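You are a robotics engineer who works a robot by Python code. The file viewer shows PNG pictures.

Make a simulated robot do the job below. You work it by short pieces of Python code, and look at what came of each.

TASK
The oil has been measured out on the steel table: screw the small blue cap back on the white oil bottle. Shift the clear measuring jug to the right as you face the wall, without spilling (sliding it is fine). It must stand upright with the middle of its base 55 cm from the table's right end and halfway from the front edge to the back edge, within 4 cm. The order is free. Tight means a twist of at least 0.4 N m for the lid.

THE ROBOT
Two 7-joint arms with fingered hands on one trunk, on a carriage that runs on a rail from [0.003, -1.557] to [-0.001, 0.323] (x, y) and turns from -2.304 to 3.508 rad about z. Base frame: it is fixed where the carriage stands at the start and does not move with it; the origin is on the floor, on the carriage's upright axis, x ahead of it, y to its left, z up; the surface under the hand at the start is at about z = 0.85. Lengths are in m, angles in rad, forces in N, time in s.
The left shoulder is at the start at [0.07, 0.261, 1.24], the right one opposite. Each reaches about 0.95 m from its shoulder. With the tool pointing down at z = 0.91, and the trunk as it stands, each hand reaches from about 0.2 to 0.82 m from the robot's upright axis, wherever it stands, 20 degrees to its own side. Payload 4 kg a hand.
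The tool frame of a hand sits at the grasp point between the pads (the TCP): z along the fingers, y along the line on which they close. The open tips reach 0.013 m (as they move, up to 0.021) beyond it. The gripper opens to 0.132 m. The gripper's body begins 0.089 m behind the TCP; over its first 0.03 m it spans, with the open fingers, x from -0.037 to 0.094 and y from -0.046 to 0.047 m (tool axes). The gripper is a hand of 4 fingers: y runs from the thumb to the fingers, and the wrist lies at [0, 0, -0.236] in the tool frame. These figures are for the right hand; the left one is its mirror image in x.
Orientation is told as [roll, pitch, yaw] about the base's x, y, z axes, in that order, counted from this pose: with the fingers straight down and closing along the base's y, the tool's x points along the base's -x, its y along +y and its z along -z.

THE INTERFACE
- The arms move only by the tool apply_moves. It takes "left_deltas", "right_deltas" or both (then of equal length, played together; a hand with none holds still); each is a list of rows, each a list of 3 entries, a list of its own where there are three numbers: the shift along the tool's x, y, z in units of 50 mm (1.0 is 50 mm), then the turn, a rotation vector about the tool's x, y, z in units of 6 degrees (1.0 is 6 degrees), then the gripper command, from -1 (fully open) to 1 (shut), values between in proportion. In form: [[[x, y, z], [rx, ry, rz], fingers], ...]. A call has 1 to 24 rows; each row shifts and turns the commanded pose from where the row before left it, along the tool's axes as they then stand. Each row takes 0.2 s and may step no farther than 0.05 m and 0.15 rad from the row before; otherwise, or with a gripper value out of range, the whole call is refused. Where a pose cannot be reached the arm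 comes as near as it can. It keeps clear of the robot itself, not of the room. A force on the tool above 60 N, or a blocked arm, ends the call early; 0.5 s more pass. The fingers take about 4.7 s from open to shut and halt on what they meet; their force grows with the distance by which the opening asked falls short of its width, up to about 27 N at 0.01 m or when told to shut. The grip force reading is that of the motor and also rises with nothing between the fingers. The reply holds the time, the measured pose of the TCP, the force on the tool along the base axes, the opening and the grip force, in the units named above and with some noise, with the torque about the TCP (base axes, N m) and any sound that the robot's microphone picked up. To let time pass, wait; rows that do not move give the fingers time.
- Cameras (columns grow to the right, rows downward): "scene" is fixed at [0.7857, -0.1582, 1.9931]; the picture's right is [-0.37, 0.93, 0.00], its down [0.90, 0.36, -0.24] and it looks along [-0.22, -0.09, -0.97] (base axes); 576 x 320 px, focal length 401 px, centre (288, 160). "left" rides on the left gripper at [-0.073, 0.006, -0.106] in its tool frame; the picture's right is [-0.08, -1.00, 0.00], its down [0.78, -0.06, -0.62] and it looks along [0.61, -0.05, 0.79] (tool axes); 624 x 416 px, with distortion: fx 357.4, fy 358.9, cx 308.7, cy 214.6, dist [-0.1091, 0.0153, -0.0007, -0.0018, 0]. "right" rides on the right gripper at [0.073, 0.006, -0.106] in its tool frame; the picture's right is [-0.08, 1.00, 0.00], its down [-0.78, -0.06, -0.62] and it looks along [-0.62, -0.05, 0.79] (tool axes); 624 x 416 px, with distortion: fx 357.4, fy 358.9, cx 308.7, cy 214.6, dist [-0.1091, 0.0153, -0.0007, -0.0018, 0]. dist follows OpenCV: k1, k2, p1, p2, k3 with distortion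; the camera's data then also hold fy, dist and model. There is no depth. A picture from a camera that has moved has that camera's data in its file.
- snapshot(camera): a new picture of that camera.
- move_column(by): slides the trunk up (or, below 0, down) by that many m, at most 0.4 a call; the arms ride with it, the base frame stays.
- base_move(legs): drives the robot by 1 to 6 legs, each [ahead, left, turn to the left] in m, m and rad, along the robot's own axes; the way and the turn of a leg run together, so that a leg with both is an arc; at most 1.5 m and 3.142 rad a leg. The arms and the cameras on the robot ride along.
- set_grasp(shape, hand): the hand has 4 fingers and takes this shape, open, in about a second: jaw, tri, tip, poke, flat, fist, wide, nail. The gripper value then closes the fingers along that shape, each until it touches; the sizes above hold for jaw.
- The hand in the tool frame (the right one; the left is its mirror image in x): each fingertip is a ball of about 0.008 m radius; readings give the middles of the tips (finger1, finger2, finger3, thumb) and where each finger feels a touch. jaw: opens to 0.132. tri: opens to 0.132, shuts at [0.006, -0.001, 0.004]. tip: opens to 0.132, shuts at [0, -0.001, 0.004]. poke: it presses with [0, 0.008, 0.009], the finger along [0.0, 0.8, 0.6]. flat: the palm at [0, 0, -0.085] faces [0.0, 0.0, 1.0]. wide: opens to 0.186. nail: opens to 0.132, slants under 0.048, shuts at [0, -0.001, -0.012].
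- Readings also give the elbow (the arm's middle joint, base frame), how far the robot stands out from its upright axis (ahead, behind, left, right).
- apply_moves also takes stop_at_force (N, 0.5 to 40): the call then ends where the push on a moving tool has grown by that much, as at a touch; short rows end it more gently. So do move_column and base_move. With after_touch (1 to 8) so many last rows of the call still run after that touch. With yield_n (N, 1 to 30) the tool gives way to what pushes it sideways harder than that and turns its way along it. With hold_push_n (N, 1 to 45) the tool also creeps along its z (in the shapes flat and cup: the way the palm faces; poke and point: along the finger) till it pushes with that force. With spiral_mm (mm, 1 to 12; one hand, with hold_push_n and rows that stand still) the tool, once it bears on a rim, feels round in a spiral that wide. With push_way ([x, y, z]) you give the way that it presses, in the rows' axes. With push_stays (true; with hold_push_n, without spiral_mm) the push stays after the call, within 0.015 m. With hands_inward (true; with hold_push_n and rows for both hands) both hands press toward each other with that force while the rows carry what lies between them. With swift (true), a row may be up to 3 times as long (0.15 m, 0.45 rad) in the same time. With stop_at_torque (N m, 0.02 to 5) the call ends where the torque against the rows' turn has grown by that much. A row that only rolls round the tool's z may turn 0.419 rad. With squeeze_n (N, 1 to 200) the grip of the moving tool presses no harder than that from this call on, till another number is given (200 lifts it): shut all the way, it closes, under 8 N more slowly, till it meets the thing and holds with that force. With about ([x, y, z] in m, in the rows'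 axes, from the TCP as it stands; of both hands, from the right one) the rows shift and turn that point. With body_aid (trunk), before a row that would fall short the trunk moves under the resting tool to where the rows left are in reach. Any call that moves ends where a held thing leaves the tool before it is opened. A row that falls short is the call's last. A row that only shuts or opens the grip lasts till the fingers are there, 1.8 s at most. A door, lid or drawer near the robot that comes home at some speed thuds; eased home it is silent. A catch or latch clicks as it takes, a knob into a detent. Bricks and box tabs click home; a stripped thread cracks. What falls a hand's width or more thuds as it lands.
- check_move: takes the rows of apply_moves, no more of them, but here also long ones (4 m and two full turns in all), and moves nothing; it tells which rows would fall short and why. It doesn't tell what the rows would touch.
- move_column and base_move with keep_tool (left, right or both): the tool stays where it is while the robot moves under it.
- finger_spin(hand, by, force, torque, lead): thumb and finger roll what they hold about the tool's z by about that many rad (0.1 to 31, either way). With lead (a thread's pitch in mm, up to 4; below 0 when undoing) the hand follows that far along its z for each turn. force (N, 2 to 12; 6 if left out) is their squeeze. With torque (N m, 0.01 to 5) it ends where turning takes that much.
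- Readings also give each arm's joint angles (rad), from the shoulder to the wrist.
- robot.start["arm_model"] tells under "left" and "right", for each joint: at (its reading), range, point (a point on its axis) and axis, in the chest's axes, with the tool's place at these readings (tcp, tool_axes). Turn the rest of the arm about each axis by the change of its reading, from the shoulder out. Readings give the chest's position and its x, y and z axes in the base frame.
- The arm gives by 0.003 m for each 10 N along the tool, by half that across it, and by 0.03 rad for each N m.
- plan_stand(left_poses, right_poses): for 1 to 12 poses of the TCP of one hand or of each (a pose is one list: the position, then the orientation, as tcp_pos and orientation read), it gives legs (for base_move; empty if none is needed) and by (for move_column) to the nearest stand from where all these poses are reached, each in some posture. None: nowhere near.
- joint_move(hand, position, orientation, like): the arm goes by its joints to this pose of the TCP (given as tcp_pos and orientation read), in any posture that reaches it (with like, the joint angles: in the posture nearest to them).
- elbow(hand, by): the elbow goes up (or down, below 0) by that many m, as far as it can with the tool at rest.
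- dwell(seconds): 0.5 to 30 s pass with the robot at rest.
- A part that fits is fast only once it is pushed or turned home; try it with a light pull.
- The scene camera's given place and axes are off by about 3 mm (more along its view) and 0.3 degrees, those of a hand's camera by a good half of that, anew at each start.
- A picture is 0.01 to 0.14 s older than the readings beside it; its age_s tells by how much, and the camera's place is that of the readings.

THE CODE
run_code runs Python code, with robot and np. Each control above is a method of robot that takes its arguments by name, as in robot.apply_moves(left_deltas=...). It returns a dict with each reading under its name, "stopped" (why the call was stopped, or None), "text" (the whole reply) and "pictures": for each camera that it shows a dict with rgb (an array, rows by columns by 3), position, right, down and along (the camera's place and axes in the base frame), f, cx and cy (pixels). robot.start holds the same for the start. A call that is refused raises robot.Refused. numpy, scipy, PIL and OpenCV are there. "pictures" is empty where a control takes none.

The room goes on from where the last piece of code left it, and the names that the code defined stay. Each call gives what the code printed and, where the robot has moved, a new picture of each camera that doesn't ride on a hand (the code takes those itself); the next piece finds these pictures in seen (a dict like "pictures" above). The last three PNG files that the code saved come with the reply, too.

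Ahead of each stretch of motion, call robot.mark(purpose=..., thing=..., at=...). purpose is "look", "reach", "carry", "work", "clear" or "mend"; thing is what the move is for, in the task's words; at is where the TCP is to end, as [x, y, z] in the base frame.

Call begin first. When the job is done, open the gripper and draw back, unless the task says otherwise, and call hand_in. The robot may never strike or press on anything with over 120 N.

Request:
begin()

```text
The code runs in /workdir/runs/start0.
time_s: 0.0
left_tcp_pos: [0.5228, 0.0964, 1.1365]
left_orientation: [0.001, 0.001, 0.001]
left_contact_force: [-0.5, 0.3, -0.2]
left_wrist_torque: [0.0, -0.04, -0.01]
left_opening: 0.1321
left_grip_force: 0.1
left_shape: jaw
left_fingertips: [[-0.0233, 0.0738, 0.0049], [0.0004, 0.0742, 0.0052], [0.023, 0.0743, 0.0048], [-0.0001, -0.0766, 0.0037]]
left_joint angles: [1.796, 0.471, -1.525, 1.559, -1.37, 1.719, -0.464]
left_elbow: [0.4071, 0.405, 1.3169]
right_tcp_pos: [0.4667, -0.3059, 1.1639]
right_orientation: [0.0, 0.0, 0.0]
right_contact_force: [0.4, 0.1, -0.1]
right_wrist_torque: [-0.02, -0.02, 0.04]
right_opening: 0.1316
right_grip_force: 0.0
right_shape: jaw
right_fingertips: [[0.023, 0.0746, 0.0046], [-0.0001, 0.0739, 0.0059], [-0.0231, 0.0737, 0.0056], [-0.0002, -0.0753, 0.0043]]
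right_joint angles: [-0.394, 2.431, 0.358, 1.874, -0.841, 1.211, 2.072]
right_elbow: [0.2096, -0.4964, 1.4942]
trunk travel left (down, up): [-0.717, 0.223]
robot x, y, heading: [0.0009, 0.0007, 0.002]
stands out: [0.629, 0.218, 0.534, 1.767]
chest position: [0.001, -0.0003, 1.2397]
chest axes: [[1.0, 0.0, 0.0], [0.0, 1.0, 0.0], [0.0, 0.0, 1.0]]
at 0 s; pictures: scene
```

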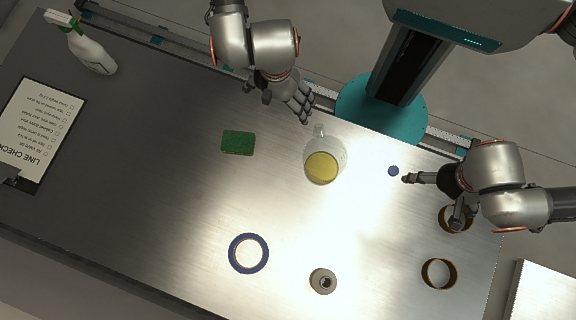

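```python
from PIL import Image
import cv2, json
print(robot.start.keys())
print(robot.start['text'])
P={}
for c in ['scene','left','right']:
    r=robot.snapshot(camera=c)
    p=r['pictures'][c]; P[c]=p
    print(c,{k:v for k,v in p.items() if k!='rgb'})
    im=Image.fromarray(p['rgb']); 
    s=3 if c=='scene' else 2
    im.resize((im.width*s,im.height*s),Image.LANCZOS).save(f'{c}0.png')
print(robot.start['arm_model'])
```

```text
dict_keys(['stopped', 'text', 'time_s', 'left_tcp_pos', 'left_orientation', 'left_contact_force', 'left_wrist_torque', 'left_opening', 'left_grip_force', 'left_shape', 'left_fingertips', 'left_joint angles', 'left_elbow', 'right_tcp_pos', 'right_orientation', 'right_contact_force', 'right_wrist_torque', 'right_opening', 'right_grip_force', 'right_shape', 'right_fingertips', 'right_joint angles', 'right_elbow', 'trunk travel left (down, up)', 'robot x, y, heading', 'stands out', 'chest position', 'chest axes', 'pictures', 'arm_model'])
time_s: 0.0
left_tcp_pos: [0.5228, 0.0964, 1.1365]
left_orientation: [0.001, 0.001, 0.001]
left_contact_force: [-0.5, 0.3, -0.2]
left_wrist_torque: [0.0, -0.04, -0.01]
left_opening: 0.1321
left_grip_force: 0.1
left_shape: jaw
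left_fingertips: [[-0.0233, 0.0738, 0.0049], [0.0004, 0.0742, 0.0052], [0.023, 0.0743, 0.0048], [-0.0001, -0.0766, 0.0037]]
left_joint angles: [1.796, 0.471, -1.525, 1.559, -1.37, 1.719, -0.464]
left_elbow: [0.4071, 0.405, 1.3169]
right_tcp_pos: [0.4667, -0.3059, 1.1639]
right_orientation: [0.0, 0.0, 0.0]
right_contact_force: [0.4, 0.1, -0.1]
right_wrist_torque: [-0.02, -0.02, 0.04]
right_opening: 0.1316
right_grip_force: 0.0
right_shape: jaw
right_fingertips: [[0.023, 0.0746, 0.0046], [-0.0001, 0.0739, 0.0059], [-0.0231, 0.0737, 0.0056], [-0.0002, -0.0753, 0.0043]]
right_joint angles: [-0.394, 2.431, 0.358, 1.874, -0.841, 1.211, 2.072]
right_elbow: [0.2096, -0.4964, 1.4942]
trunk travel left (down, up): [-0.717, 0.223]
robot x, y, heading: [0.0009, 0.0007, 0.002]
stands out: [0.629, 0.218, 0.534, 1.767]
chest position: [0.001, -0.0003, 1.2397]
chest axes: [[1.0, 0.0, 0.0], [0.0, 1.0, 0.0], [0.0, 0.0, 1.0]]
scene {'position': array([ 0.7857, -0.1582,  1.9931]), 'right': array([-0.3685,  0.9296,  0.    ]), 'down': array([ 0.9024,  0.3577, -0.2404]), 'along': array([-0.2235, -0.0886, -0.9707]), 'f': 401.3, 'cx': 288.0, 'cy': 160.0, 'age_s': 0.051}
left {'position': array([0.5948, 0.1026, 1.2428]), 'right': array([ 0.0775, -0.997 ,  0.0012]), 'down': array([-0.7856, -0.0604,  0.6158]), 'along': array([-0.6139, -0.0487, -0.7879]), 'f': 357.4, 'cx': 308.7, 'cy': 214.6, 'fy': 358.9, 'dist': array([-0.1091,  0.0153, -0.0007, -0.0018,  0.    ]), 'model': 'radial', 'age_s': 0.042}
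right {'position': array([ 0.3941, -0.3013,  1.2696]), 'right': array([ 7.810e-02,  9.969e-01, -6.000e-04]), 'down': array([ 0.7844, -0.0611,  0.6173]), 'along': array([ 0.6154, -0.0488, -0.7867]), 'f': 357.4, 'cx': 308.7, 'cy': 214.6, 'fy': 358.9, 'dist': array([-0.1091,  0.0153, -0.0007, -0.0018,  0.    ]), 'model': 'radial', 'age_s': 0.033}
{'left': {'at': [1.79542, 0.47176, -1.52612, 1.55788, -1.37078, 1.71845, -0.46513], 'range': [[-1.15192, 2.96706], [-0.40143, 2.56563], [-2.56563, 2.56563], [0.03491, 2.51327], [-2.86234, 2.86234], [-2.00713, 2.00713], [-3.00197, 3.00197]], 'point': [[0.07, 0.1879, 0.0], [0.07, 0.261, 0.0], [0.1671, 0.3118, 0.0222], [0.4071, 0.4025, 0.0785], [0.4811, 0.3236, 0.1002], [0.5229, 0.096, 0.1333], [0.5229, 0.096, 0.0783]], 'axis': [[0.0, -1.0, 0.0], [-0.2228, 0.0, 0.9749], [-0.8683, -0.4545, -0.1985], [0.2423, -0.0397, -0.9694], [-0.4439, 0.8839, -0.1472], [0.8936, 0.4488, 0.0], [-0.0001, 0.0001, 1.0]], 'slides': [False, False, False, False, False, False, False], 'tcp': [0.523, 0.0959, -0.1031], 'tool_axes': [[-1.0, -0.0004, -0.0001], [-0.0004, 1.0, -0.0001], [0.0001, -0.0001, -1.0]]}, 'right': {'at': [-0.3941, 2.43159, 0.35832, 1.87483, -0.84177, 1.21126, 2.07171], 'range': [[-1.15192, 2.96706], [-0.40143, 2.56563], [-2.56563, 2.56563], [0.03491, 2.51327], [-2.86234, 2.86234], [-2.00713, 2.00713], [-3.00197, 3.00197]], 'point': [[0.07, -0.188, 0.0], [0.07, -0.2611, 0.0], [0.1026, -0.3339, 0.0783], [0.2083, -0.4956, 0.2563], [0.3129, -0.4651, 0.2387], [0.4664, -0.3074, 0.1597], [0.4664, -0.3074, 0.1047]], 'axis': [[0.0, -1.0, 0.0], [-0.9233, 0.0, 0.384], [0.2912, -0.6518, 0.7003], [-0.0895, 0.7102, 0.6983], [0.8216, 0.4489, -0.3513], [-0.4795, 0.8776, -0.0001], [0.0005, 0.0002, -1.0]], 'slides': [False, False, False, False, False, False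, False], 'tcp': [0.4665, -0.3074, -0.0766], 'tool_axes': [[-1.0, 0.0009, -0.0005], [0.0009, 1.0, 0.0002], [0.0005, 0.0002, -1.0]]}}
at 0 s; pictures: scene0.png, left0.png, right0.png
```

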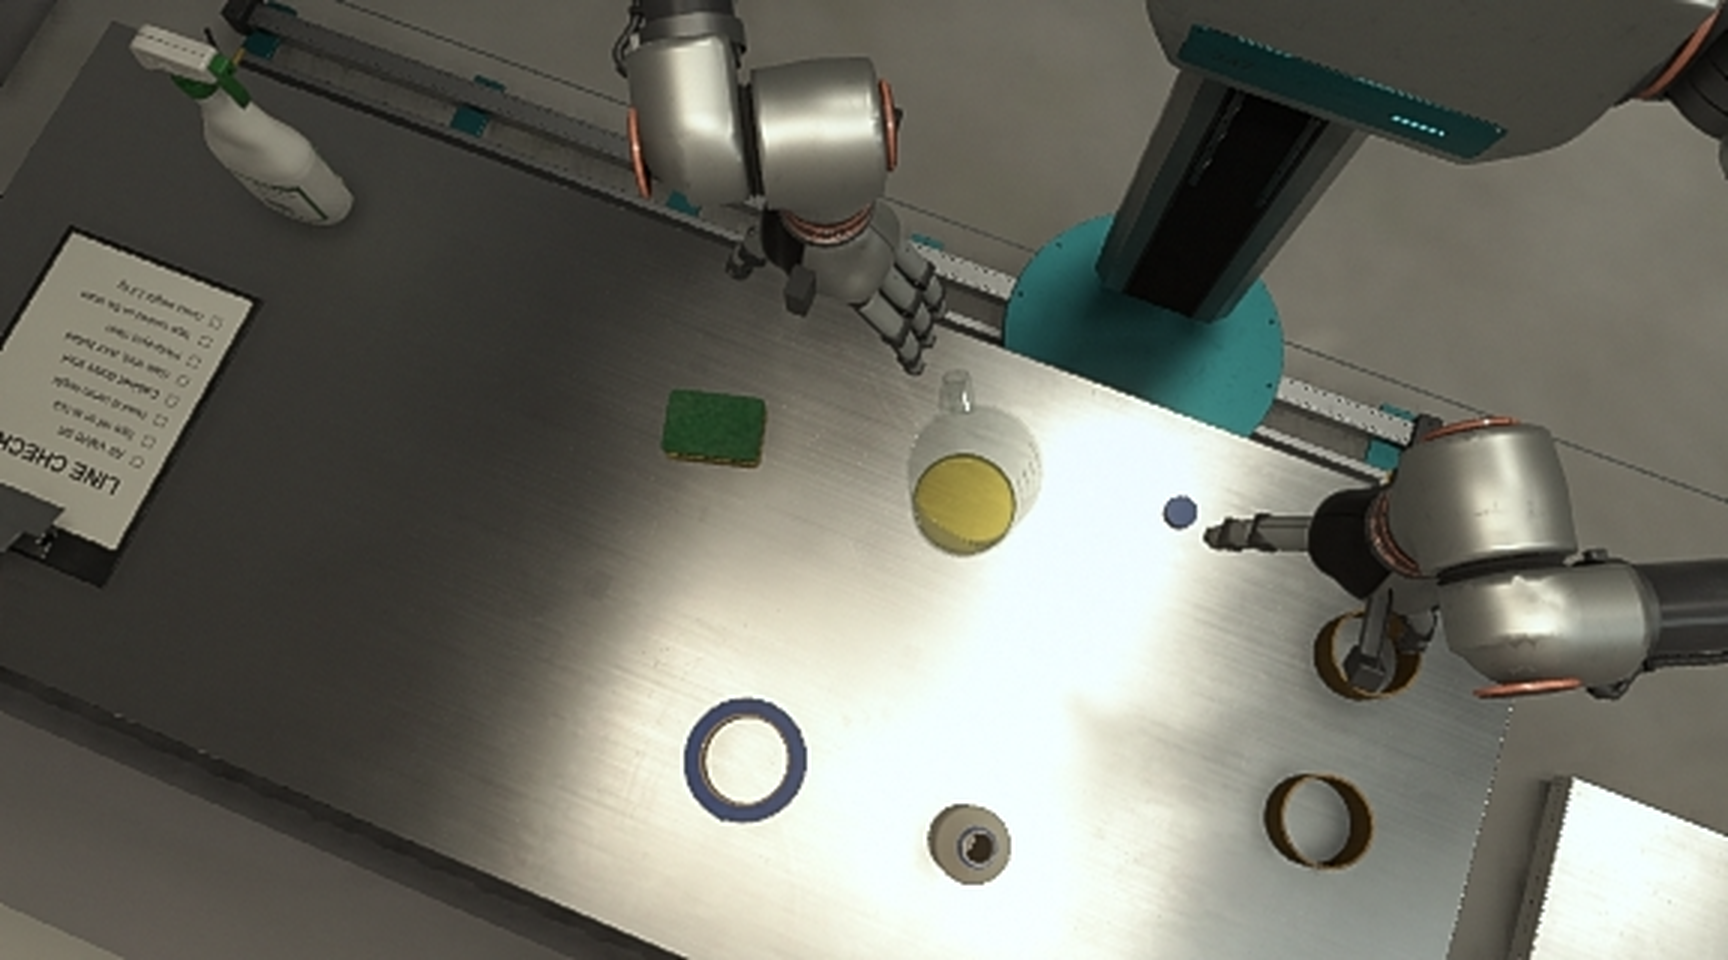

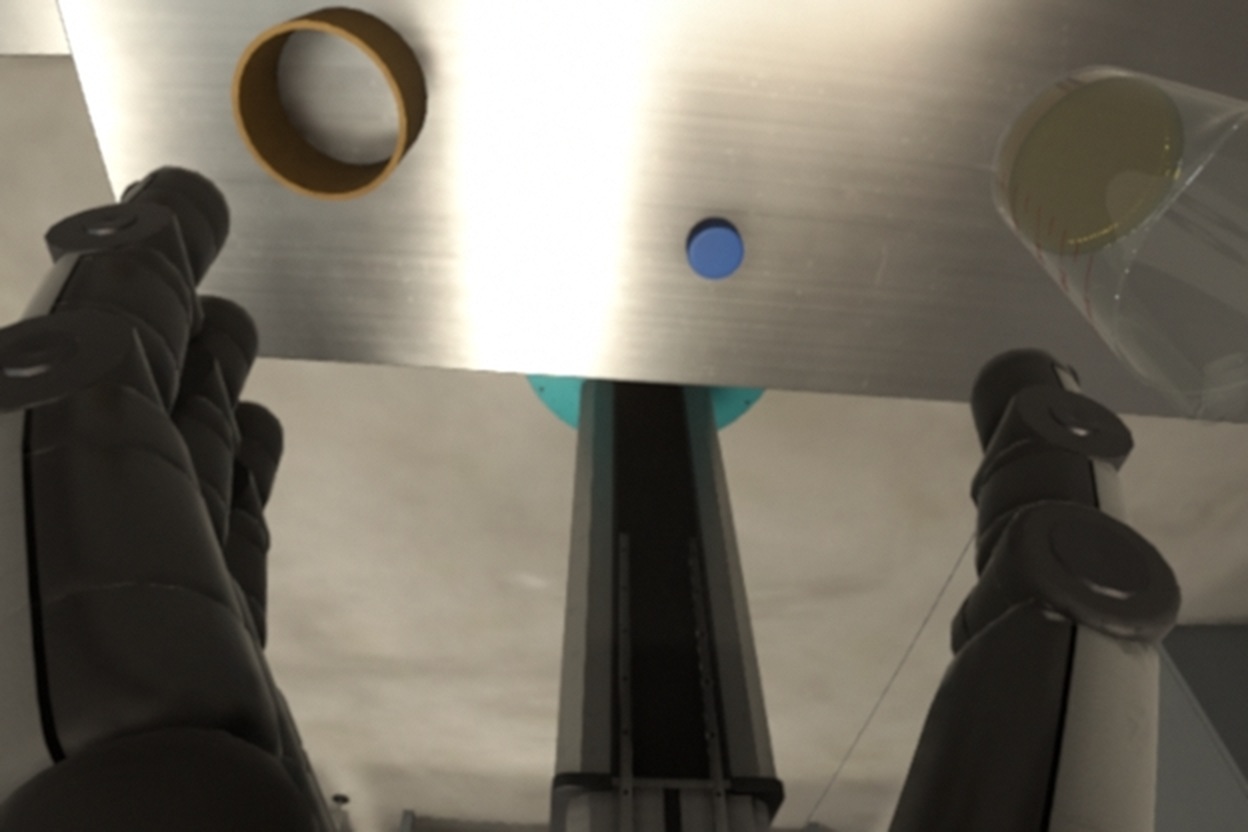

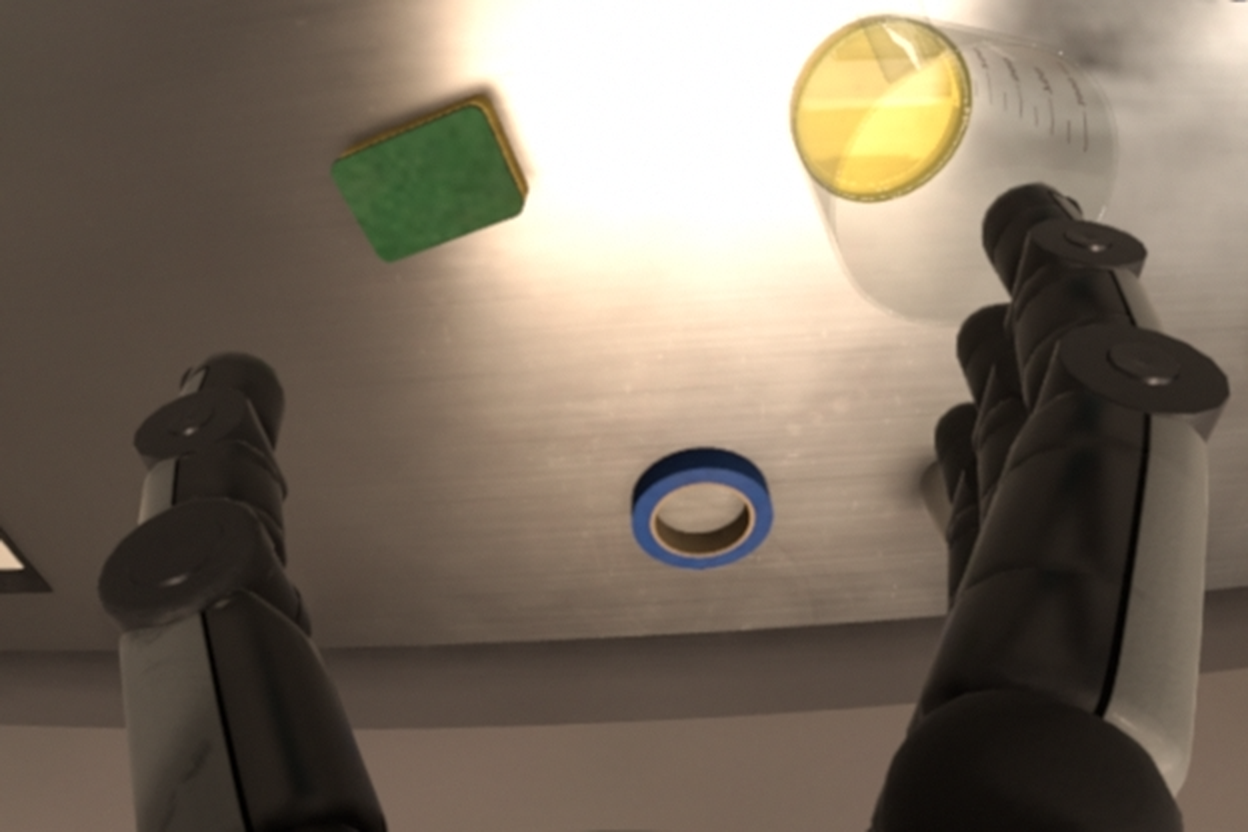

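```python
from scipy.spatial.transform import Rotation as Rot
from PIL import ImageDraw
def Kd(p):
    K=np.array([[p['f'],0,p['cx']],[0,p.get('fy',p['f']),p['cy']],[0,0,1.]])
    return K,np.array(p.get('dist',np.zeros(5)),float)
def Rc(p):
    return np.array([p['right'],p['down'],p['along']],float)
def ray(p,u,v):
    K,d=Kd(p)
    n=cv2.undistortPointsIter(np.array([[[u,v]]],float),K,d,None,None,(cv2.TERM_CRITERIA_COUNT|cv2.TERM_CRITERIA_EPS,50,1e-9))[0,0]
    r=Rc(p).T@np.array([n[0],n[1],1.]); return r/np.linalg.norm(r)
def hit(p,u,v,z):
    r=ray(p,u,v); o=np.array(p['position']); return o+r*(z-o[2])/r[2]
def proj(p,X):
    X=np.atleast_2d(np.array(X,float)); K,d=Kd(p)
    c=(X-np.array(p['position']))@Rc(p).T
    x=c[:,0]/c[:,2]; y=c[:,1]/c[:,2]; r2=x*x+y*y
    k=1+d[0]*r2+d[1]*r2*r2+d[4]*r2**3
    xd=x*k+2*d[2]*x*y+d[3]*(r2+2*x*x); yd=y*k+d[2]*(r2+2*y*y)+2*d[3]*x*y
    return np.stack([K[0,0]*xd+K[0,2],K[1,1]*yd+K[1,2]],1)
def tri(obs):
    A=np.zeros((3,3));b=np.zeros(3)
    for p,u,v in obs:
        r=ray(p,u,v);M=np.eye(3)-np.outer(r,r);A+=M;b+=M@np.array(p['position'])
    X=np.linalg.solve(A,b)
    return X,[np.round(proj(p,X)[0]-[u,v],1) for p,u,v in obs]
def crop(p,u0,v0,u1,v1,s,name,pts=None,gamma=1):
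    a=p['rgb'][v0:v1,u0:u1]
    if gamma!=1: a=(255*(a/255.)**gamma).astype(np.uint8)
    im=Image.fromarray(a).resize(((u1-u0)*s,(v1-v0)*s),Image.BICUBIC)
    d=ImageDraw.Draw(im)
    st=10 if (u1-u0)<200 else 50
    for u in range((u0//st+1)*st,u1,st):
        d.line([((u-u0+.5)*s,0),((u-u0+.5)*s,8)],fill='red'); d.text(((u-u0+.5)*s+2,8),str(u),fill='red')
    for v in range((v0//st+1)*st,v1,st):
        d.line([(0,(v-v0+.5)*s),(8,(v-v0+.5)*s)],fill='red'); d.text((10,(v-v0+.5)*s-5),str(v),fill='red')
    if pts is not None:
        for u,v in pts:
            x=(u-u0+.5)*s;y=(v-v0+.5)*s; d.ellipse([x-1,y-1,x+1,y+1],fill='red')
    im.save(name)
def ortho(p,z,name,xr=(0.1,1.1),yr=(-1.4,0.6),res=0.00125):
    xs=np.arange(xr[1],xr[0],-res); ys=np.arange(yr[1],yr[0],-res)
    Y,X=np.meshgrid(ys,xs)
    uv=proj(p,np.stack([X.ravel(),Y.ravel(),np.full(X.size,z)],1)).astype(np.float32)
    im=cv2.remap(p['rgb'],uv[:,0].reshape(X.shape),uv[:,1].reshape(X.shape),cv2.INTER_CUBIC)
    im=Image.fromarray(im); d=ImageDraw.Draw(im)
    for x in np.arange(np.ceil(xr[0]*10)/10,xr[1],0.1):
        v=(xr[1]-x)/res; d.line([(0,v),(12,v)],fill='red'); d.text((14,v-5),f'{x:.1f}',fill='red')
        for y in np.arange(np.ceil(yr[0]*10)/10,yr[1],0.1):
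            u=(yr[1]-y)/res; d.ellipse([u-1,v-1,u+1,v+1],fill='red')
    for y in np.arange(np.ceil(yr[0]*10)/10,yr[1],0.1):
        u=(yr[1]-y)/res; d.text((u-8,2),f'{y:.1f}',fill='red')
    im.save(name)
# average several scene pictures to lower grain
def avg(c,n=6):
    ps=[robot.snapshot(camera=c)['pictures'][c] for _ in range(n)]
    p=dict(ps[-1]); p['rgb']=np.mean([q['rgb'] for q in ps],0).round().astype(np.uint8)
    for k in ['position','right','down','along']: p[k]=np.mean([q[k] for q in ps],0)
    return p
S0=avg('scene');L0=avg('left');R0=avg('right')
ortho(S0,0.85,'ortho.png')
crop(S0,290,110,410,200,10,'a.png')
crop(S0,295,255,355,310,16,'b.png')
print(tri([(S0,393,170.3),(L0,357.5,125)]))
print(tri([(S0,248,253),(R0,351,258)]))
print(tri([(S0,321,166),(R0,440,54),(L0,548,82)]))
```

```text
(array([0.43804019, 0.03282288, 0.86566308]), [array([ 1.2, -1.4]), array([ 1.9, -4.3])])
(array([ 0.81026752, -0.26612908,  0.85833002]), [array([0.3, 0.1]), array([-0.5,  0.2])])
(array([ 0.50394753, -0.16662328,  0.86492343]), [array([ 0.2, -1.2]), array([-1.7,  3.9]), array([-2.6,  0. ])])
at 0 s; pictures: ortho.png, a.png, b.png
```

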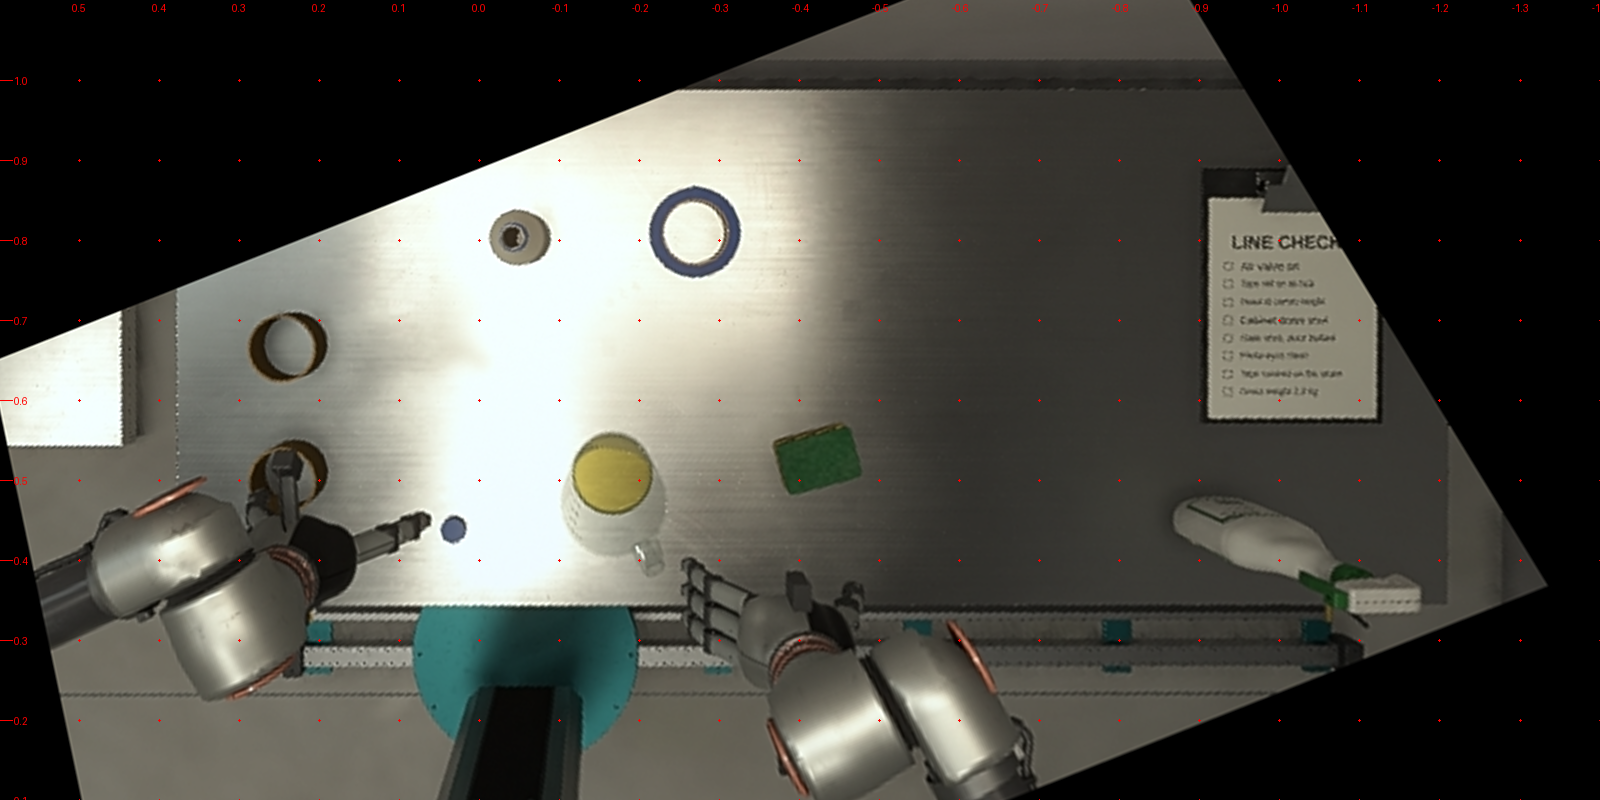

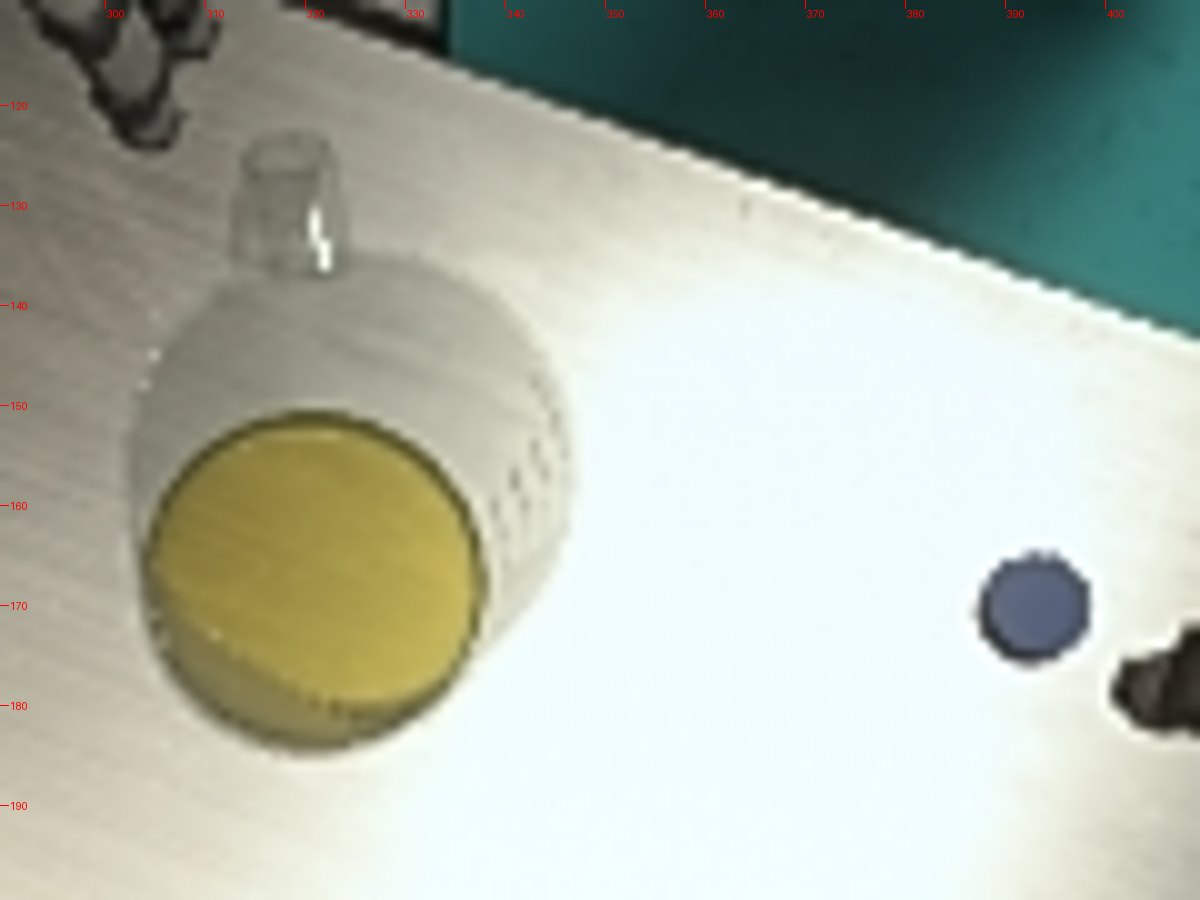

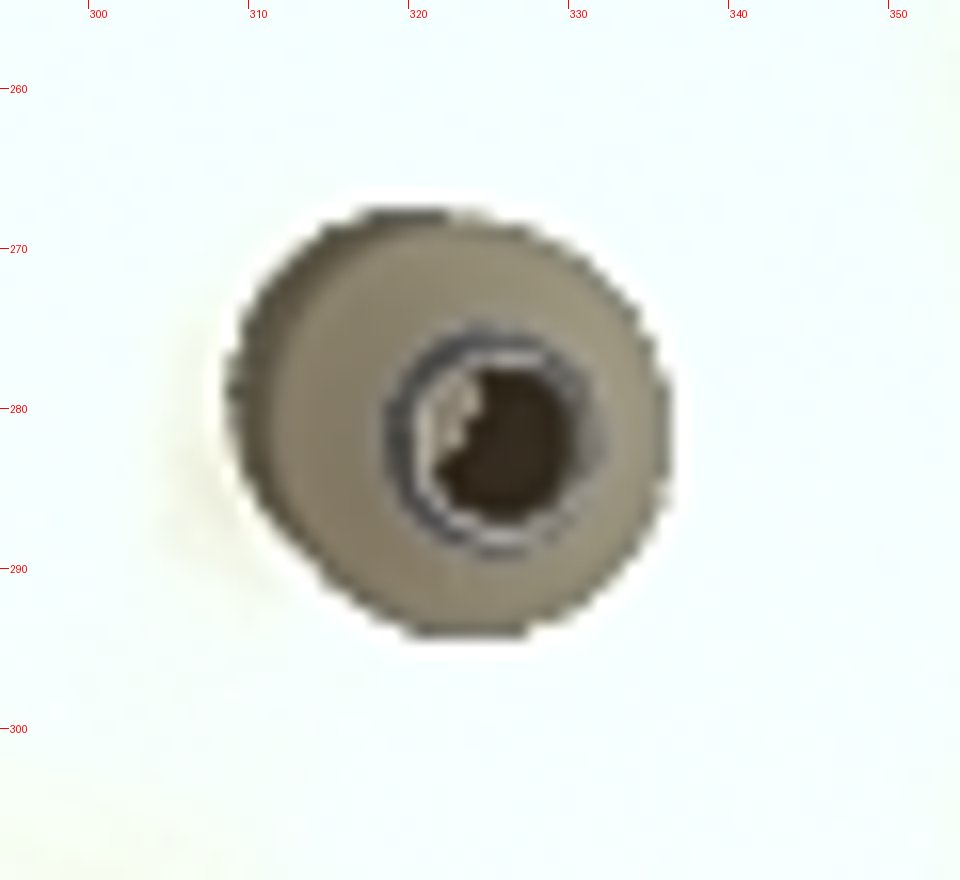

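```python
crop(R0,380,0,600,190,6,'a.png')
crop(L0,480,20,624,225,6,'b.png',gamma=0.7)
crop(L0,335,100,385,150,16,'c.png')
for z in (0.83,0.84,0.85):
    print(z)
    print(' front L',hit(L0,150,179,z).round(3),hit(L0,450,198.5,z).round(3),'S',hit(S0,364,127,z).round(3))
    print(' left end L',hit(L0,37,28,z).round(3),hit(L0,57,100,z).round(3),'S',hit(S0,494,275,z).round(3))
    print(' back R',hit(R0,200,322,z).round(3),hit(R0,450,309,z).round(3),'S',hit(S0,200,307,z).round(3))
    print(' right end S',hit(S0,37,6.5,z).round(3),hit(S0,0,66,z).round(3))
r=ray(R0,300,360);o=R0['position'];print(o+r*(0.99-o[0])/r[0])
```

```text
0.83
 front L [0.318 0.301 0.83 ] [ 0.318 -0.124  0.83 ] S [ 0.336 -0.087  0.83 ]
 left end L [0.512 0.399 0.83 ] [0.428 0.401 0.83 ] S [0.613 0.391 0.83 ]
 back R [ 1.005 -0.578  0.83 ] [ 1.003 -0.06   0.83 ] S [ 0.992 -0.336  0.83 ]
 right end S [ 0.338 -1.226  0.83 ] [ 0.569 -1.226  0.83 ]
0.84
 front L [0.325 0.296 0.84 ] [ 0.325 -0.119  0.84 ] S [ 0.34  -0.088  0.84 ]
 left end L [0.514 0.392 0.84 ] [0.432 0.393 0.84 ] S [0.615 0.387 0.84 ]
 back R [ 0.991 -0.572  0.84 ] [ 0.99  -0.066  0.84 ] S [ 0.99  -0.334  0.84 ]
 right end S [ 0.342 -1.217  0.84 ] [ 0.571 -1.217  0.84 ]
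0.85
 front L [0.332 0.292 0.85 ] [ 0.331 -0.113  0.85 ] S [ 0.344 -0.088  0.85 ]
 left end L [0.516 0.384 0.85 ] [0.436 0.386 0.85 ] S [0.616 0.382 0.85 ]
 back R [ 0.977 -0.565  0.85 ] [ 0.976 -0.071  0.85 ] S [ 0.989 -0.332  0.85 ]
 right end S [ 0.346 -1.208  0.85 ] [ 0.573 -1.208  0.85 ]
[ 0.99       -0.36388222  0.93157469]
at 0 s; pictures: a.png, b.png, c.png
```

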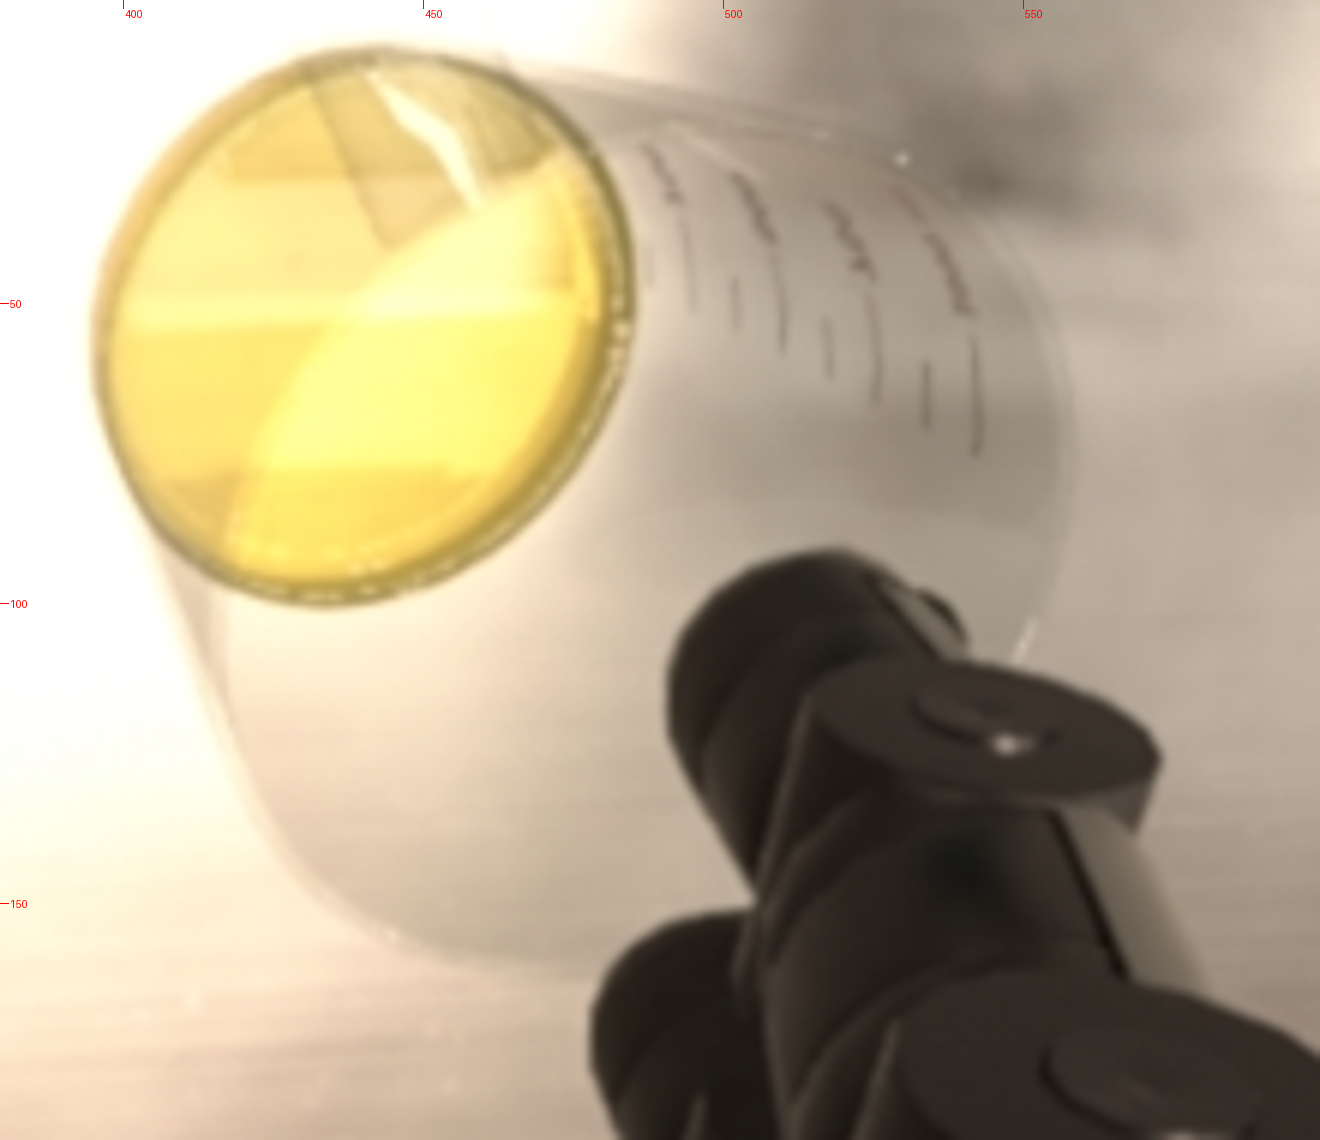

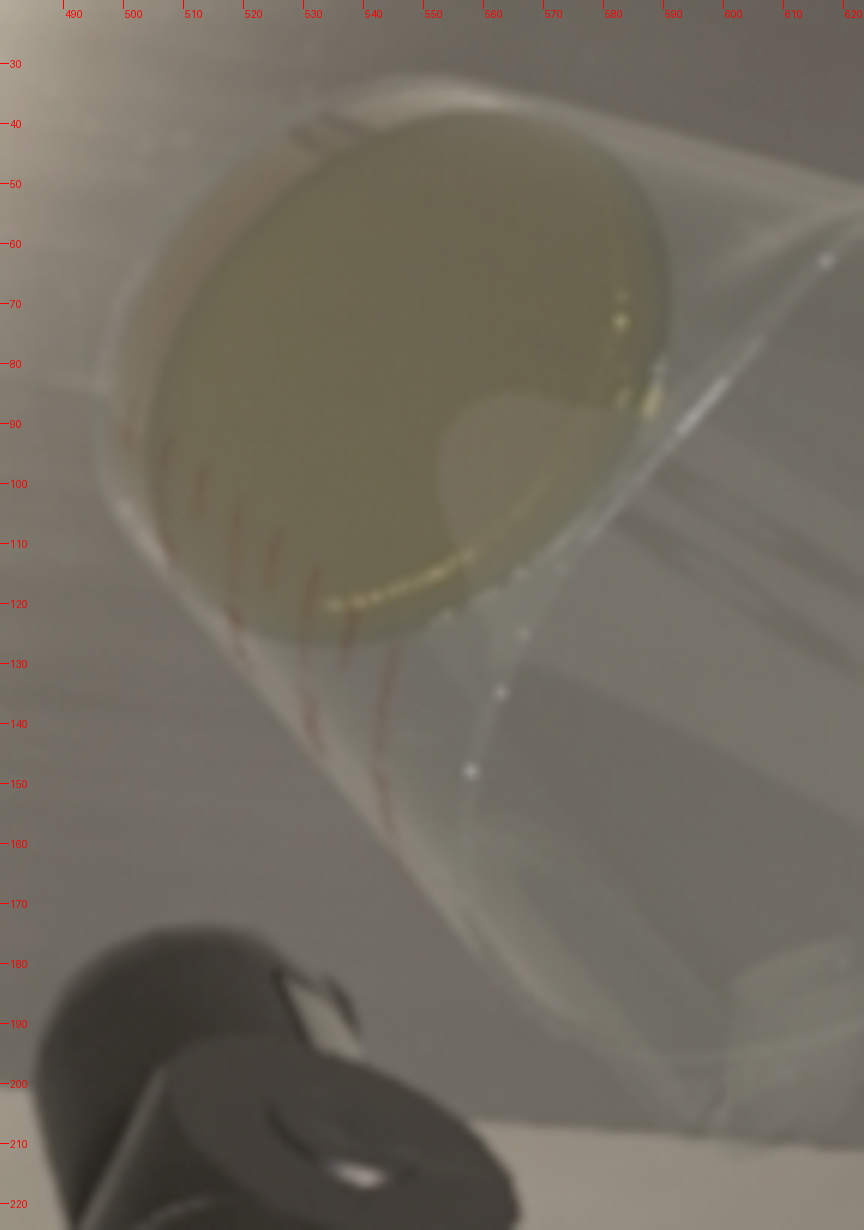

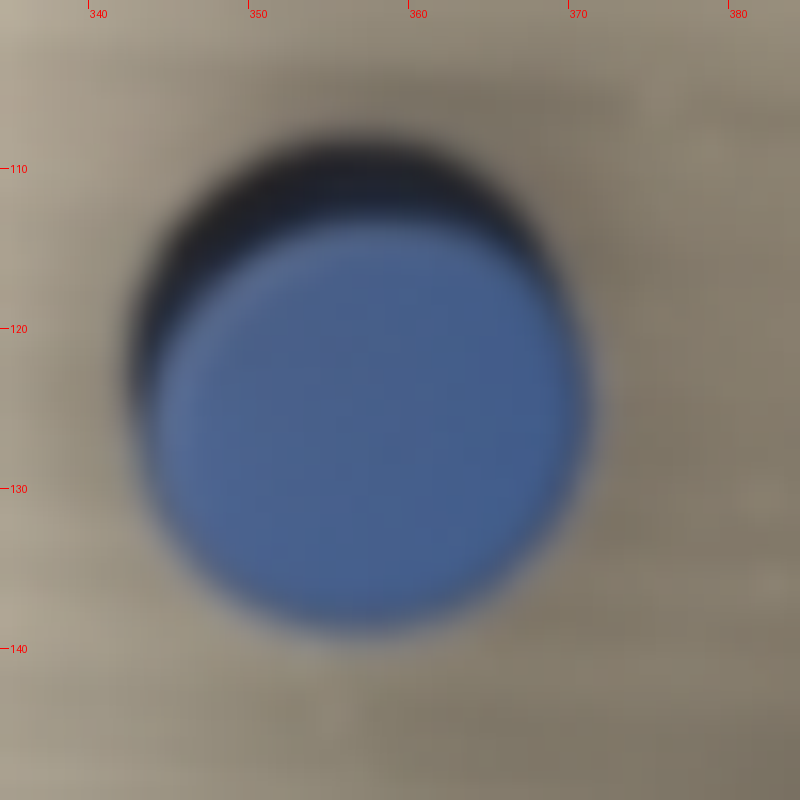

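```python
from scipy.optimize import least_squares
def circ(c,r,n=60):
    t=np.linspace(0,2*np.pi,n,endpoint=False); return np.stack([c[0]+r*np.cos(t),c[1]+r*np.sin(t),np.full(n,c[2])],1)
def fitc(p,pts,z):
    X=np.array([hit(p,u,v,z)[:2] for u,v in pts])
    s=least_squares(lambda q:np.linalg.norm(X-q[:2],axis=1)-q[2],[*X.mean(0),0.03]); return s.x.round(4),np.abs(s.fun).max().round(4)
cv=lambda pts,u0,v0,s:[(x/s+u0-.5,y/s+v0-.5) for x,y in pts]
rimR=cv([(902,158),(1020,260),(1074,420),(1035,620),(590,985),(393,937),(270,840),(222,650),(265,410),(390,250),(560,152)],380,0,6)
rimS=cv([(400,255),(520,330),(575,470),(545,580),(370,705),(215,635),(130,470),(155,355),(240,280)],290,110,10)
rimL=cv([(826,261),(700,405),(524,634),(500,692),(471,770),(490,950),(570,1035),(700,1058)],480,20,6)
for z in (0.96,0.98,1.0,1.02):
    print(z,fitc(R0,rimR,z),fitc(L0,rimL,z),fitc(S0,rimS,z))
oilR=cv([(380,45),(560,110),(635,290),(560,490),(330,605),(150,510),(105,350),(200,150)],380,0,6)
oilL=cv([(480,108),(620,160),(670,300),(590,510),(350,645),(180,580),(148,450),(270,200)],480,20,6)
oilS=cv([(310,410),(440,470),(487,580),(430,700),(310,745),(190,690),(145,570),(200,455)],290,110,10)
for z in (0.86,0.87,0.88):
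    print(z,fitc(R0,oilR,z),fitc(L0,oilL,z),fitc(S0,oilS,z))
capL=cv([(380,215),(540,275),(597,410),(540,565),(360,640),(200,575),(150,430),(220,275)],335,100,16)
capLb=cv([(360,132),(250,160),(160,250),(128,370),(480,175)],335,100,16)
print('cap base',fitc(L0,capLb,0.85))
for z in (0.862,0.866,0.87): print(z,fitc(L0,capL,z),hit(S0,393.2,170,z))
baseL=cv([(420,75),(300,105),(180,210),(110,340),(95,450)],480,20,6)
print('jug base',fitc(L0,baseL,0.85))
print('handle',hit(S0,318,123,0.98),hit(S0,318.5,136,0.98))
for z in (0.85,0.95,1.0,1.03,1.06):
    print(z,'neck',hit(S0,326,282.2,z).round(4),'shoulder',fitc(S0,cv([(450,222),(600,275),(672,430),(610,580),(470,640),(320,560),(272,420),(330,275)],295,255,16),z),'base',fitc(S0,cv([(400,208),(290,260),(228,390),(260,510)],295,255,16),z))
```

```text
0.96 (array([ 0.5152, -0.1487,  0.0668]), np.float64(0.0026)) (array([ 0.4956, -0.2118,  0.0753]), np.float64(0.0031)) (array([ 0.5029, -0.1654,  0.0601]), np.float64(0.0037))
0.98 (array([ 0.5074, -0.1586,  0.0625]), np.float64(0.0024)) (array([ 0.5026, -0.1896,  0.07  ]), np.float64(0.0029)) (array([ 0.5083, -0.1653,  0.059 ]), np.float64(0.0036))
1.0 (array([ 0.4995, -0.1685,  0.0582]), np.float64(0.0023)) (array([ 0.5096, -0.1673,  0.0647]), np.float64(0.0026)) (array([ 0.5138, -0.1651,  0.0578]), np.float64(0.0035))
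1.02 (array([ 0.4917, -0.1783,  0.0538]), np.float64(0.0021)) (array([ 0.5167, -0.1451,  0.0594]), np.float64(0.0024)) (array([ 0.5193, -0.165 ,  0.0566]), np.float64(0.0034))
0.86 (array([ 0.5041, -0.1615,  0.0501]), np.float64(0.0013)) (array([ 0.4997, -0.1746,  0.0513]), np.float64(0.0005)) (array([ 0.5094, -0.165 ,  0.0493]), np.float64(0.0006))
0.87 (array([ 0.5014, -0.1649,  0.0489]), np.float64(0.0012)) (array([ 0.5022, -0.1674,  0.05  ]), np.float64(0.0005)) (array([ 0.5119, -0.1649,  0.0489]), np.float64(0.0006))
0.88 (array([ 0.4987, -0.1683,  0.0477]), np.float64(0.0012)) (array([ 0.5047, -0.1601,  0.0486]), np.float64(0.0005)) (array([ 0.5143, -0.1649,  0.0485]), np.float64(0.0006))
cap base (array([0.431 , 0.034 , 0.0157]), np.float64(0.0003))
0.862 (array([0.4293, 0.0329, 0.0163]), np.float64(0.0003)) [0.44103412 0.03173484 0.862     ]
0.866 (array([0.431 , 0.0336, 0.0161]), np.float64(0.0003)) [0.44225299 0.03106316 0.866     ]
0.87 (array([0.4328, 0.0344, 0.0159]), np.float64(0.0003)) [0.44347186 0.03039148 0.87      ]
jug base (array([ 0.5018, -0.1692,  0.0523]), np.float64(0.0007))
handle [ 0.42869871 -0.21383131  0.98      ] [ 0.46208808 -0.19987573  0.98      ]
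0.85 neck [ 0.8037 -0.0396  0.85  ] shoulder (array([ 0.8034, -0.0457,  0.0341]), np.float64(0.0004)) base (array([ 0.8031, -0.0552,  0.0325]), np.float64(0.0002))
0.95 neck [ 0.8021 -0.0499  0.95  ] shoulder (array([ 0.8018, -0.0555,  0.0311]), np.float64(0.0004)) base (array([ 0.8016, -0.0642,  0.0296]), np.float64(0.0002))
1.0 neck [ 0.8013 -0.0551  1.    ] shoulder (array([ 0.801 , -0.0605,  0.0296]), np.float64(0.0003)) base (array([ 0.8008, -0.0687,  0.0282]), np.float64(0.0002))
1.03 neck [ 0.8008 -0.0582  1.03  ] shoulder (array([ 0.8006, -0.0634,  0.0287]), np.float64(0.0003)) base (array([ 0.8003, -0.0714,  0.0273]), np.float64(0.0002))
1.06 neck [ 0.8004 -0.0614  1.06  ] shoulder (array([ 0.8001, -0.0664,  0.0278]), np.float64(0.0003)) base (array([ 0.7999, -0.0741,  0.0265]), np.float64(0.0002))
at 0 s; pictures: none, as the robot has not moved
```

```python
R_0=np.diag([-1.,1,-1])
def Rof(o): return Rot.from_euler('xyz',o).as_matrix()@R_0
def oof(R): return Rot.from_matrix(R@R_0.T).as_euler('xyz')
st=robot.start
Rr=Rof(st['right_orientation']);pr=np.array(st['right_tcp_pos'])
def toolhit(p,R,t,u,v,x):
    o=R.T@(p['position']-t); r=R.T@ray(p,u,v); return (o+r*(x-o[0])/r[0]).round(4)
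print('f1 joints',toolhit(R0,Rr,pr,544,119,0.032),toolhit(R0,Rr,pr,572.5,180,0.033))
print('thumb joints',toolhit(R0,Rr,pr,94,210,0.01),toolhit(R0,Rr,pr,82.5,281,0.011))
def side(az,tilt):
    z=np.array([np.cos(az)*np.cos(tilt),np.sin(az)*np.cos(tilt),-np.sin(tilt)])
    y=np.array([np.sin(az),-np.cos(az),0]); return np.stack([np.cross(y,z),y,z],1)
print(robot.plan_stand(right_poses=[[0.657,-0.658,0.975,0,0,0.0],[0.657,-0.658,1.04,0,0,0.0]]))
for az in (20,40,60):
    o=oof(side(np.radians(az),np.radians(15)))
    print(az,o,robot.plan_stand(left_poses=[[0.792,-0.054,1.01,0,0,0],[0.792,-0.054,1.06,0,0,0]],right_poses=[[0.792,-0.054,0.905,*o]]*2))
```

```text
f1 joints [ 0.032   0.065  -0.0186] [ 0.033   0.0541 -0.0492]
thumb joints [ 0.01   -0.0707 -0.0163] [ 0.011  -0.0575 -0.0484]
{'stopped': None, 'text': 'legs: [[0.0004, -0.2233, 0.0], [0.0, 0.0, 0.262]]\nby: 0.0', 'legs': [[0.0004, -0.2233, 0.0], [0.0, 0.0, 0.262]], 'by': 0.0, 'pictures': {}}
20 [ 0.          1.30899694 -2.7925268 ] {'stopped': None, 'text': 'legs: None\nby: None', 'legs': None, 'by': None, 'pictures': {}}
40 [ 0.          1.30899694 -2.44346095] {'stopped': None, 'text': 'legs: None\nby: None', 'legs': None, 'by': None, 'pictures': {}}
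60 [ 4.44089210e-16  1.30899694e+00 -2.09439510e+00] {'stopped': None, 'text': 'legs: None\nby: None', 'legs': None, 'by': None, 'pictures': {}}
at 0 s; pictures: scene
```

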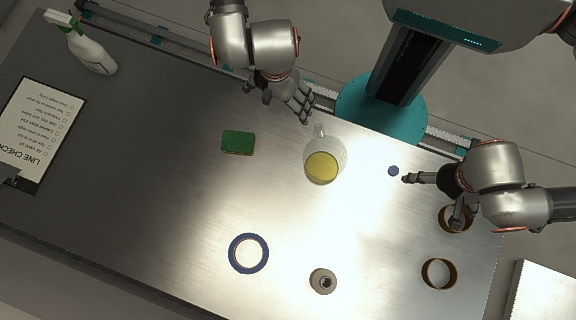

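```python
AM=robot.start['arm_model']
def rod(a,t):
    K=np.array([[0,-a[2],a[1]],[a[2],0,-a[0]],[-a[1],a[0],0]]);return np.eye(3)+np.sin(t)*K+(1-np.cos(t))*K@K
MD={h:dict(at=np.array(AM[h]['at']),rng=np.array(AM[h]['range']),pt=np.array(AM[h]['point']),ax=np.array([np.array(a)/np.linalg.norm(a) for a in AM[h]['axis']]),tcp=np.array(AM[h]['tcp']),T=np.array(AM[h]['tool_axes']).T) for h in AM}
def fk(h,q):
    m=MD[h];R=np.eye(3);t=np.zeros(3);pts=[];axs=[]
    for i in range(7):
        pts.append(R@m['pt'][i]+t);axs.append(R@m['ax'][i])
        Ri=rod(m['ax'][i],q[i]-m['at'][i]);t=t+R@(m['pt'][i]-Ri@m['pt'][i]);R=R@Ri
    return R@m['tcp']+t,R@m['T'],np.array(pts),np.array(axs)
def Rz(a): return rod([0,0,1],a)
def ik(h,p,R,q0,stand=(0,0,1.24),mar=0.05,it=80):
    m=MD[h];B=Rz(stand[1]);c=np.array([0.001,stand[0],stand[2]])
    pc=B.T@(np.array(p)-c);Rcq=B.T@R;q=np.array(q0,float)
    for k in range(it):
        t,Rt,pts,axs=fk(h,q)
        e=np.r_[pc-t,0.3*Rot.from_matrix(Rcq@Rt.T).as_rotvec()]
        if np.linalg.norm(e)<2e-4:break
        J=np.vstack([np.cross(axs,t-pts).T,0.3*axs.T])
        for _ in range(2):
            dq=J.T@np.linalg.solve(J@J.T+1e-4*np.eye(6),e)
            bad=((q<=m['rng'][:,0]+mar+1e-6)&(dq<0))|((q>=m['rng'][:,1]-mar-1e-6)&(dq>0))
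            if not bad.any():break
            J[:,bad]=0
        dq*=min(1,0.25/max(np.abs(dq).max(),1e-9))
        q=np.clip(q+dq,m['rng'][:,0]+mar,m['rng'][:,1]-mar)
    return q,np.linalg.norm(e),(pts@B.T+c),axs@B.T
np.set_printoptions(precision=3,suppress=True,linewidth=160)
for h in ('left','right'):
    q=MD[h]['at'].copy()
    for e in (0.04,0.2,0.3,0.4,0.5,0.7,1.0):
        q[3]=e;t,Rt,pts,axs=fk(h,q);print(h,e,round(np.linalg.norm(pts[5]-pts[1]),4),end='; ')
    print()
    print(fk(h,np.zeros(7)))
for bx in (0.76,0.72,0.68,0.64):
  for az in (20,45):
    o=oof(side(np.radians(az),np.radians(15)))
    print(bx,az,robot.plan_stand(left_poses=[[bx,-0.054,1.01,0,0,0],[bx,-0.054,1.04,0,0,0]],right_poses=[[bx,-0.054,0.905,*o]]*2)['text'])
```

```text
left 0.04 0.7057; left 0.2 0.702; left 0.3 0.6974; left 0.4 0.691; left 0.5 0.683; left 0.7 0.6618; left 1.0 0.6177; 
(array([ 0.07 ,  0.326, -0.939]), array([[-0.,  1.,  0.],
       [ 1.,  0., -0.],
       [-0.,  0., -1.]]), array([[ 0.07 ,  0.188,  0.   ],
       [ 0.07 ,  0.261,  0.   ],
       [ 0.07 ,  0.261, -0.112],
       [ 0.101,  0.261, -0.373],
       [ 0.07 ,  0.261, -0.478],
       [ 0.07 ,  0.326, -0.703],
       [ 0.07 ,  0.326, -0.758]]), array([[ 0., -1.,  0.],
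       [ 1.,  0.,  0.],
       [-0., -0.,  1.],
       [-0., -1.,  0.],
       [-0., -0.,  1.],
       [-0., -1., -0.],
       [-0.,  0.,  1.]]))
right 0.04 0.7061; right 0.2 0.7037; right 0.3 0.6999; right 0.4 0.6943; right 0.5 0.6871; right 0.7 0.6675; right 1.0 0.6257; 
(array([ 0.07 , -0.326, -0.939]), array([[ 0.,  1., -0.],
       [ 1., -0.,  0.],
       [ 0., -0., -1.]]), array([[ 0.07 , -0.188,  0.   ],
       [ 0.07 , -0.261,  0.   ],
       [ 0.07 , -0.261, -0.112],
       [ 0.101, -0.261, -0.373],
       [ 0.07 , -0.261, -0.478],
       [ 0.07 , -0.326, -0.703],
       [ 0.07 , -0.326, -0.758]]), array([[ 0., -1.,  0.],
       [-1.,  0.,  0.],
       [-0., -0., -1.],
       [-0., -1.,  0.],
       [-0.,  0., -1.],
       [-0., -1., -0.],
       [-0.,  0., -1.]]))
0.76 20 legs: [[0.0001, -0.0733, 0.0], [0.0, 0.0, -0.262]]
by: -0.1
0.76 45 legs: [[0.0001, -0.0733, 0.0], [0.0, 0.0, -0.262]]
by: -0.1
0.72 20 legs: [[0.0001, -0.0733, 0.0], [0.0, 0.0, -0.262]]
by: -0.1
0.72 45 legs: [[0.0001, -0.0733, 0.0], [0.0, 0.0, -0.262]]
by: -0.1
0.68 20 legs: [[0.0, 0.0, -0.524]]
by: -0.1
0.68 45 legs: [[0.0003, -0.1483, 0.0], [0.0, 0.0, -0.262]]
by: -0.1
0.64 20 legs: [[0.0001, -0.0733, 0.0], [0.0, 0.0, -0.262]]
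by: 0.0
0.64 45 legs: [[0.0001, -0.0733, 0.0], [0.0, 0.0, -0.262]]
by: 0.0
at 0 s; pictures: scene
```

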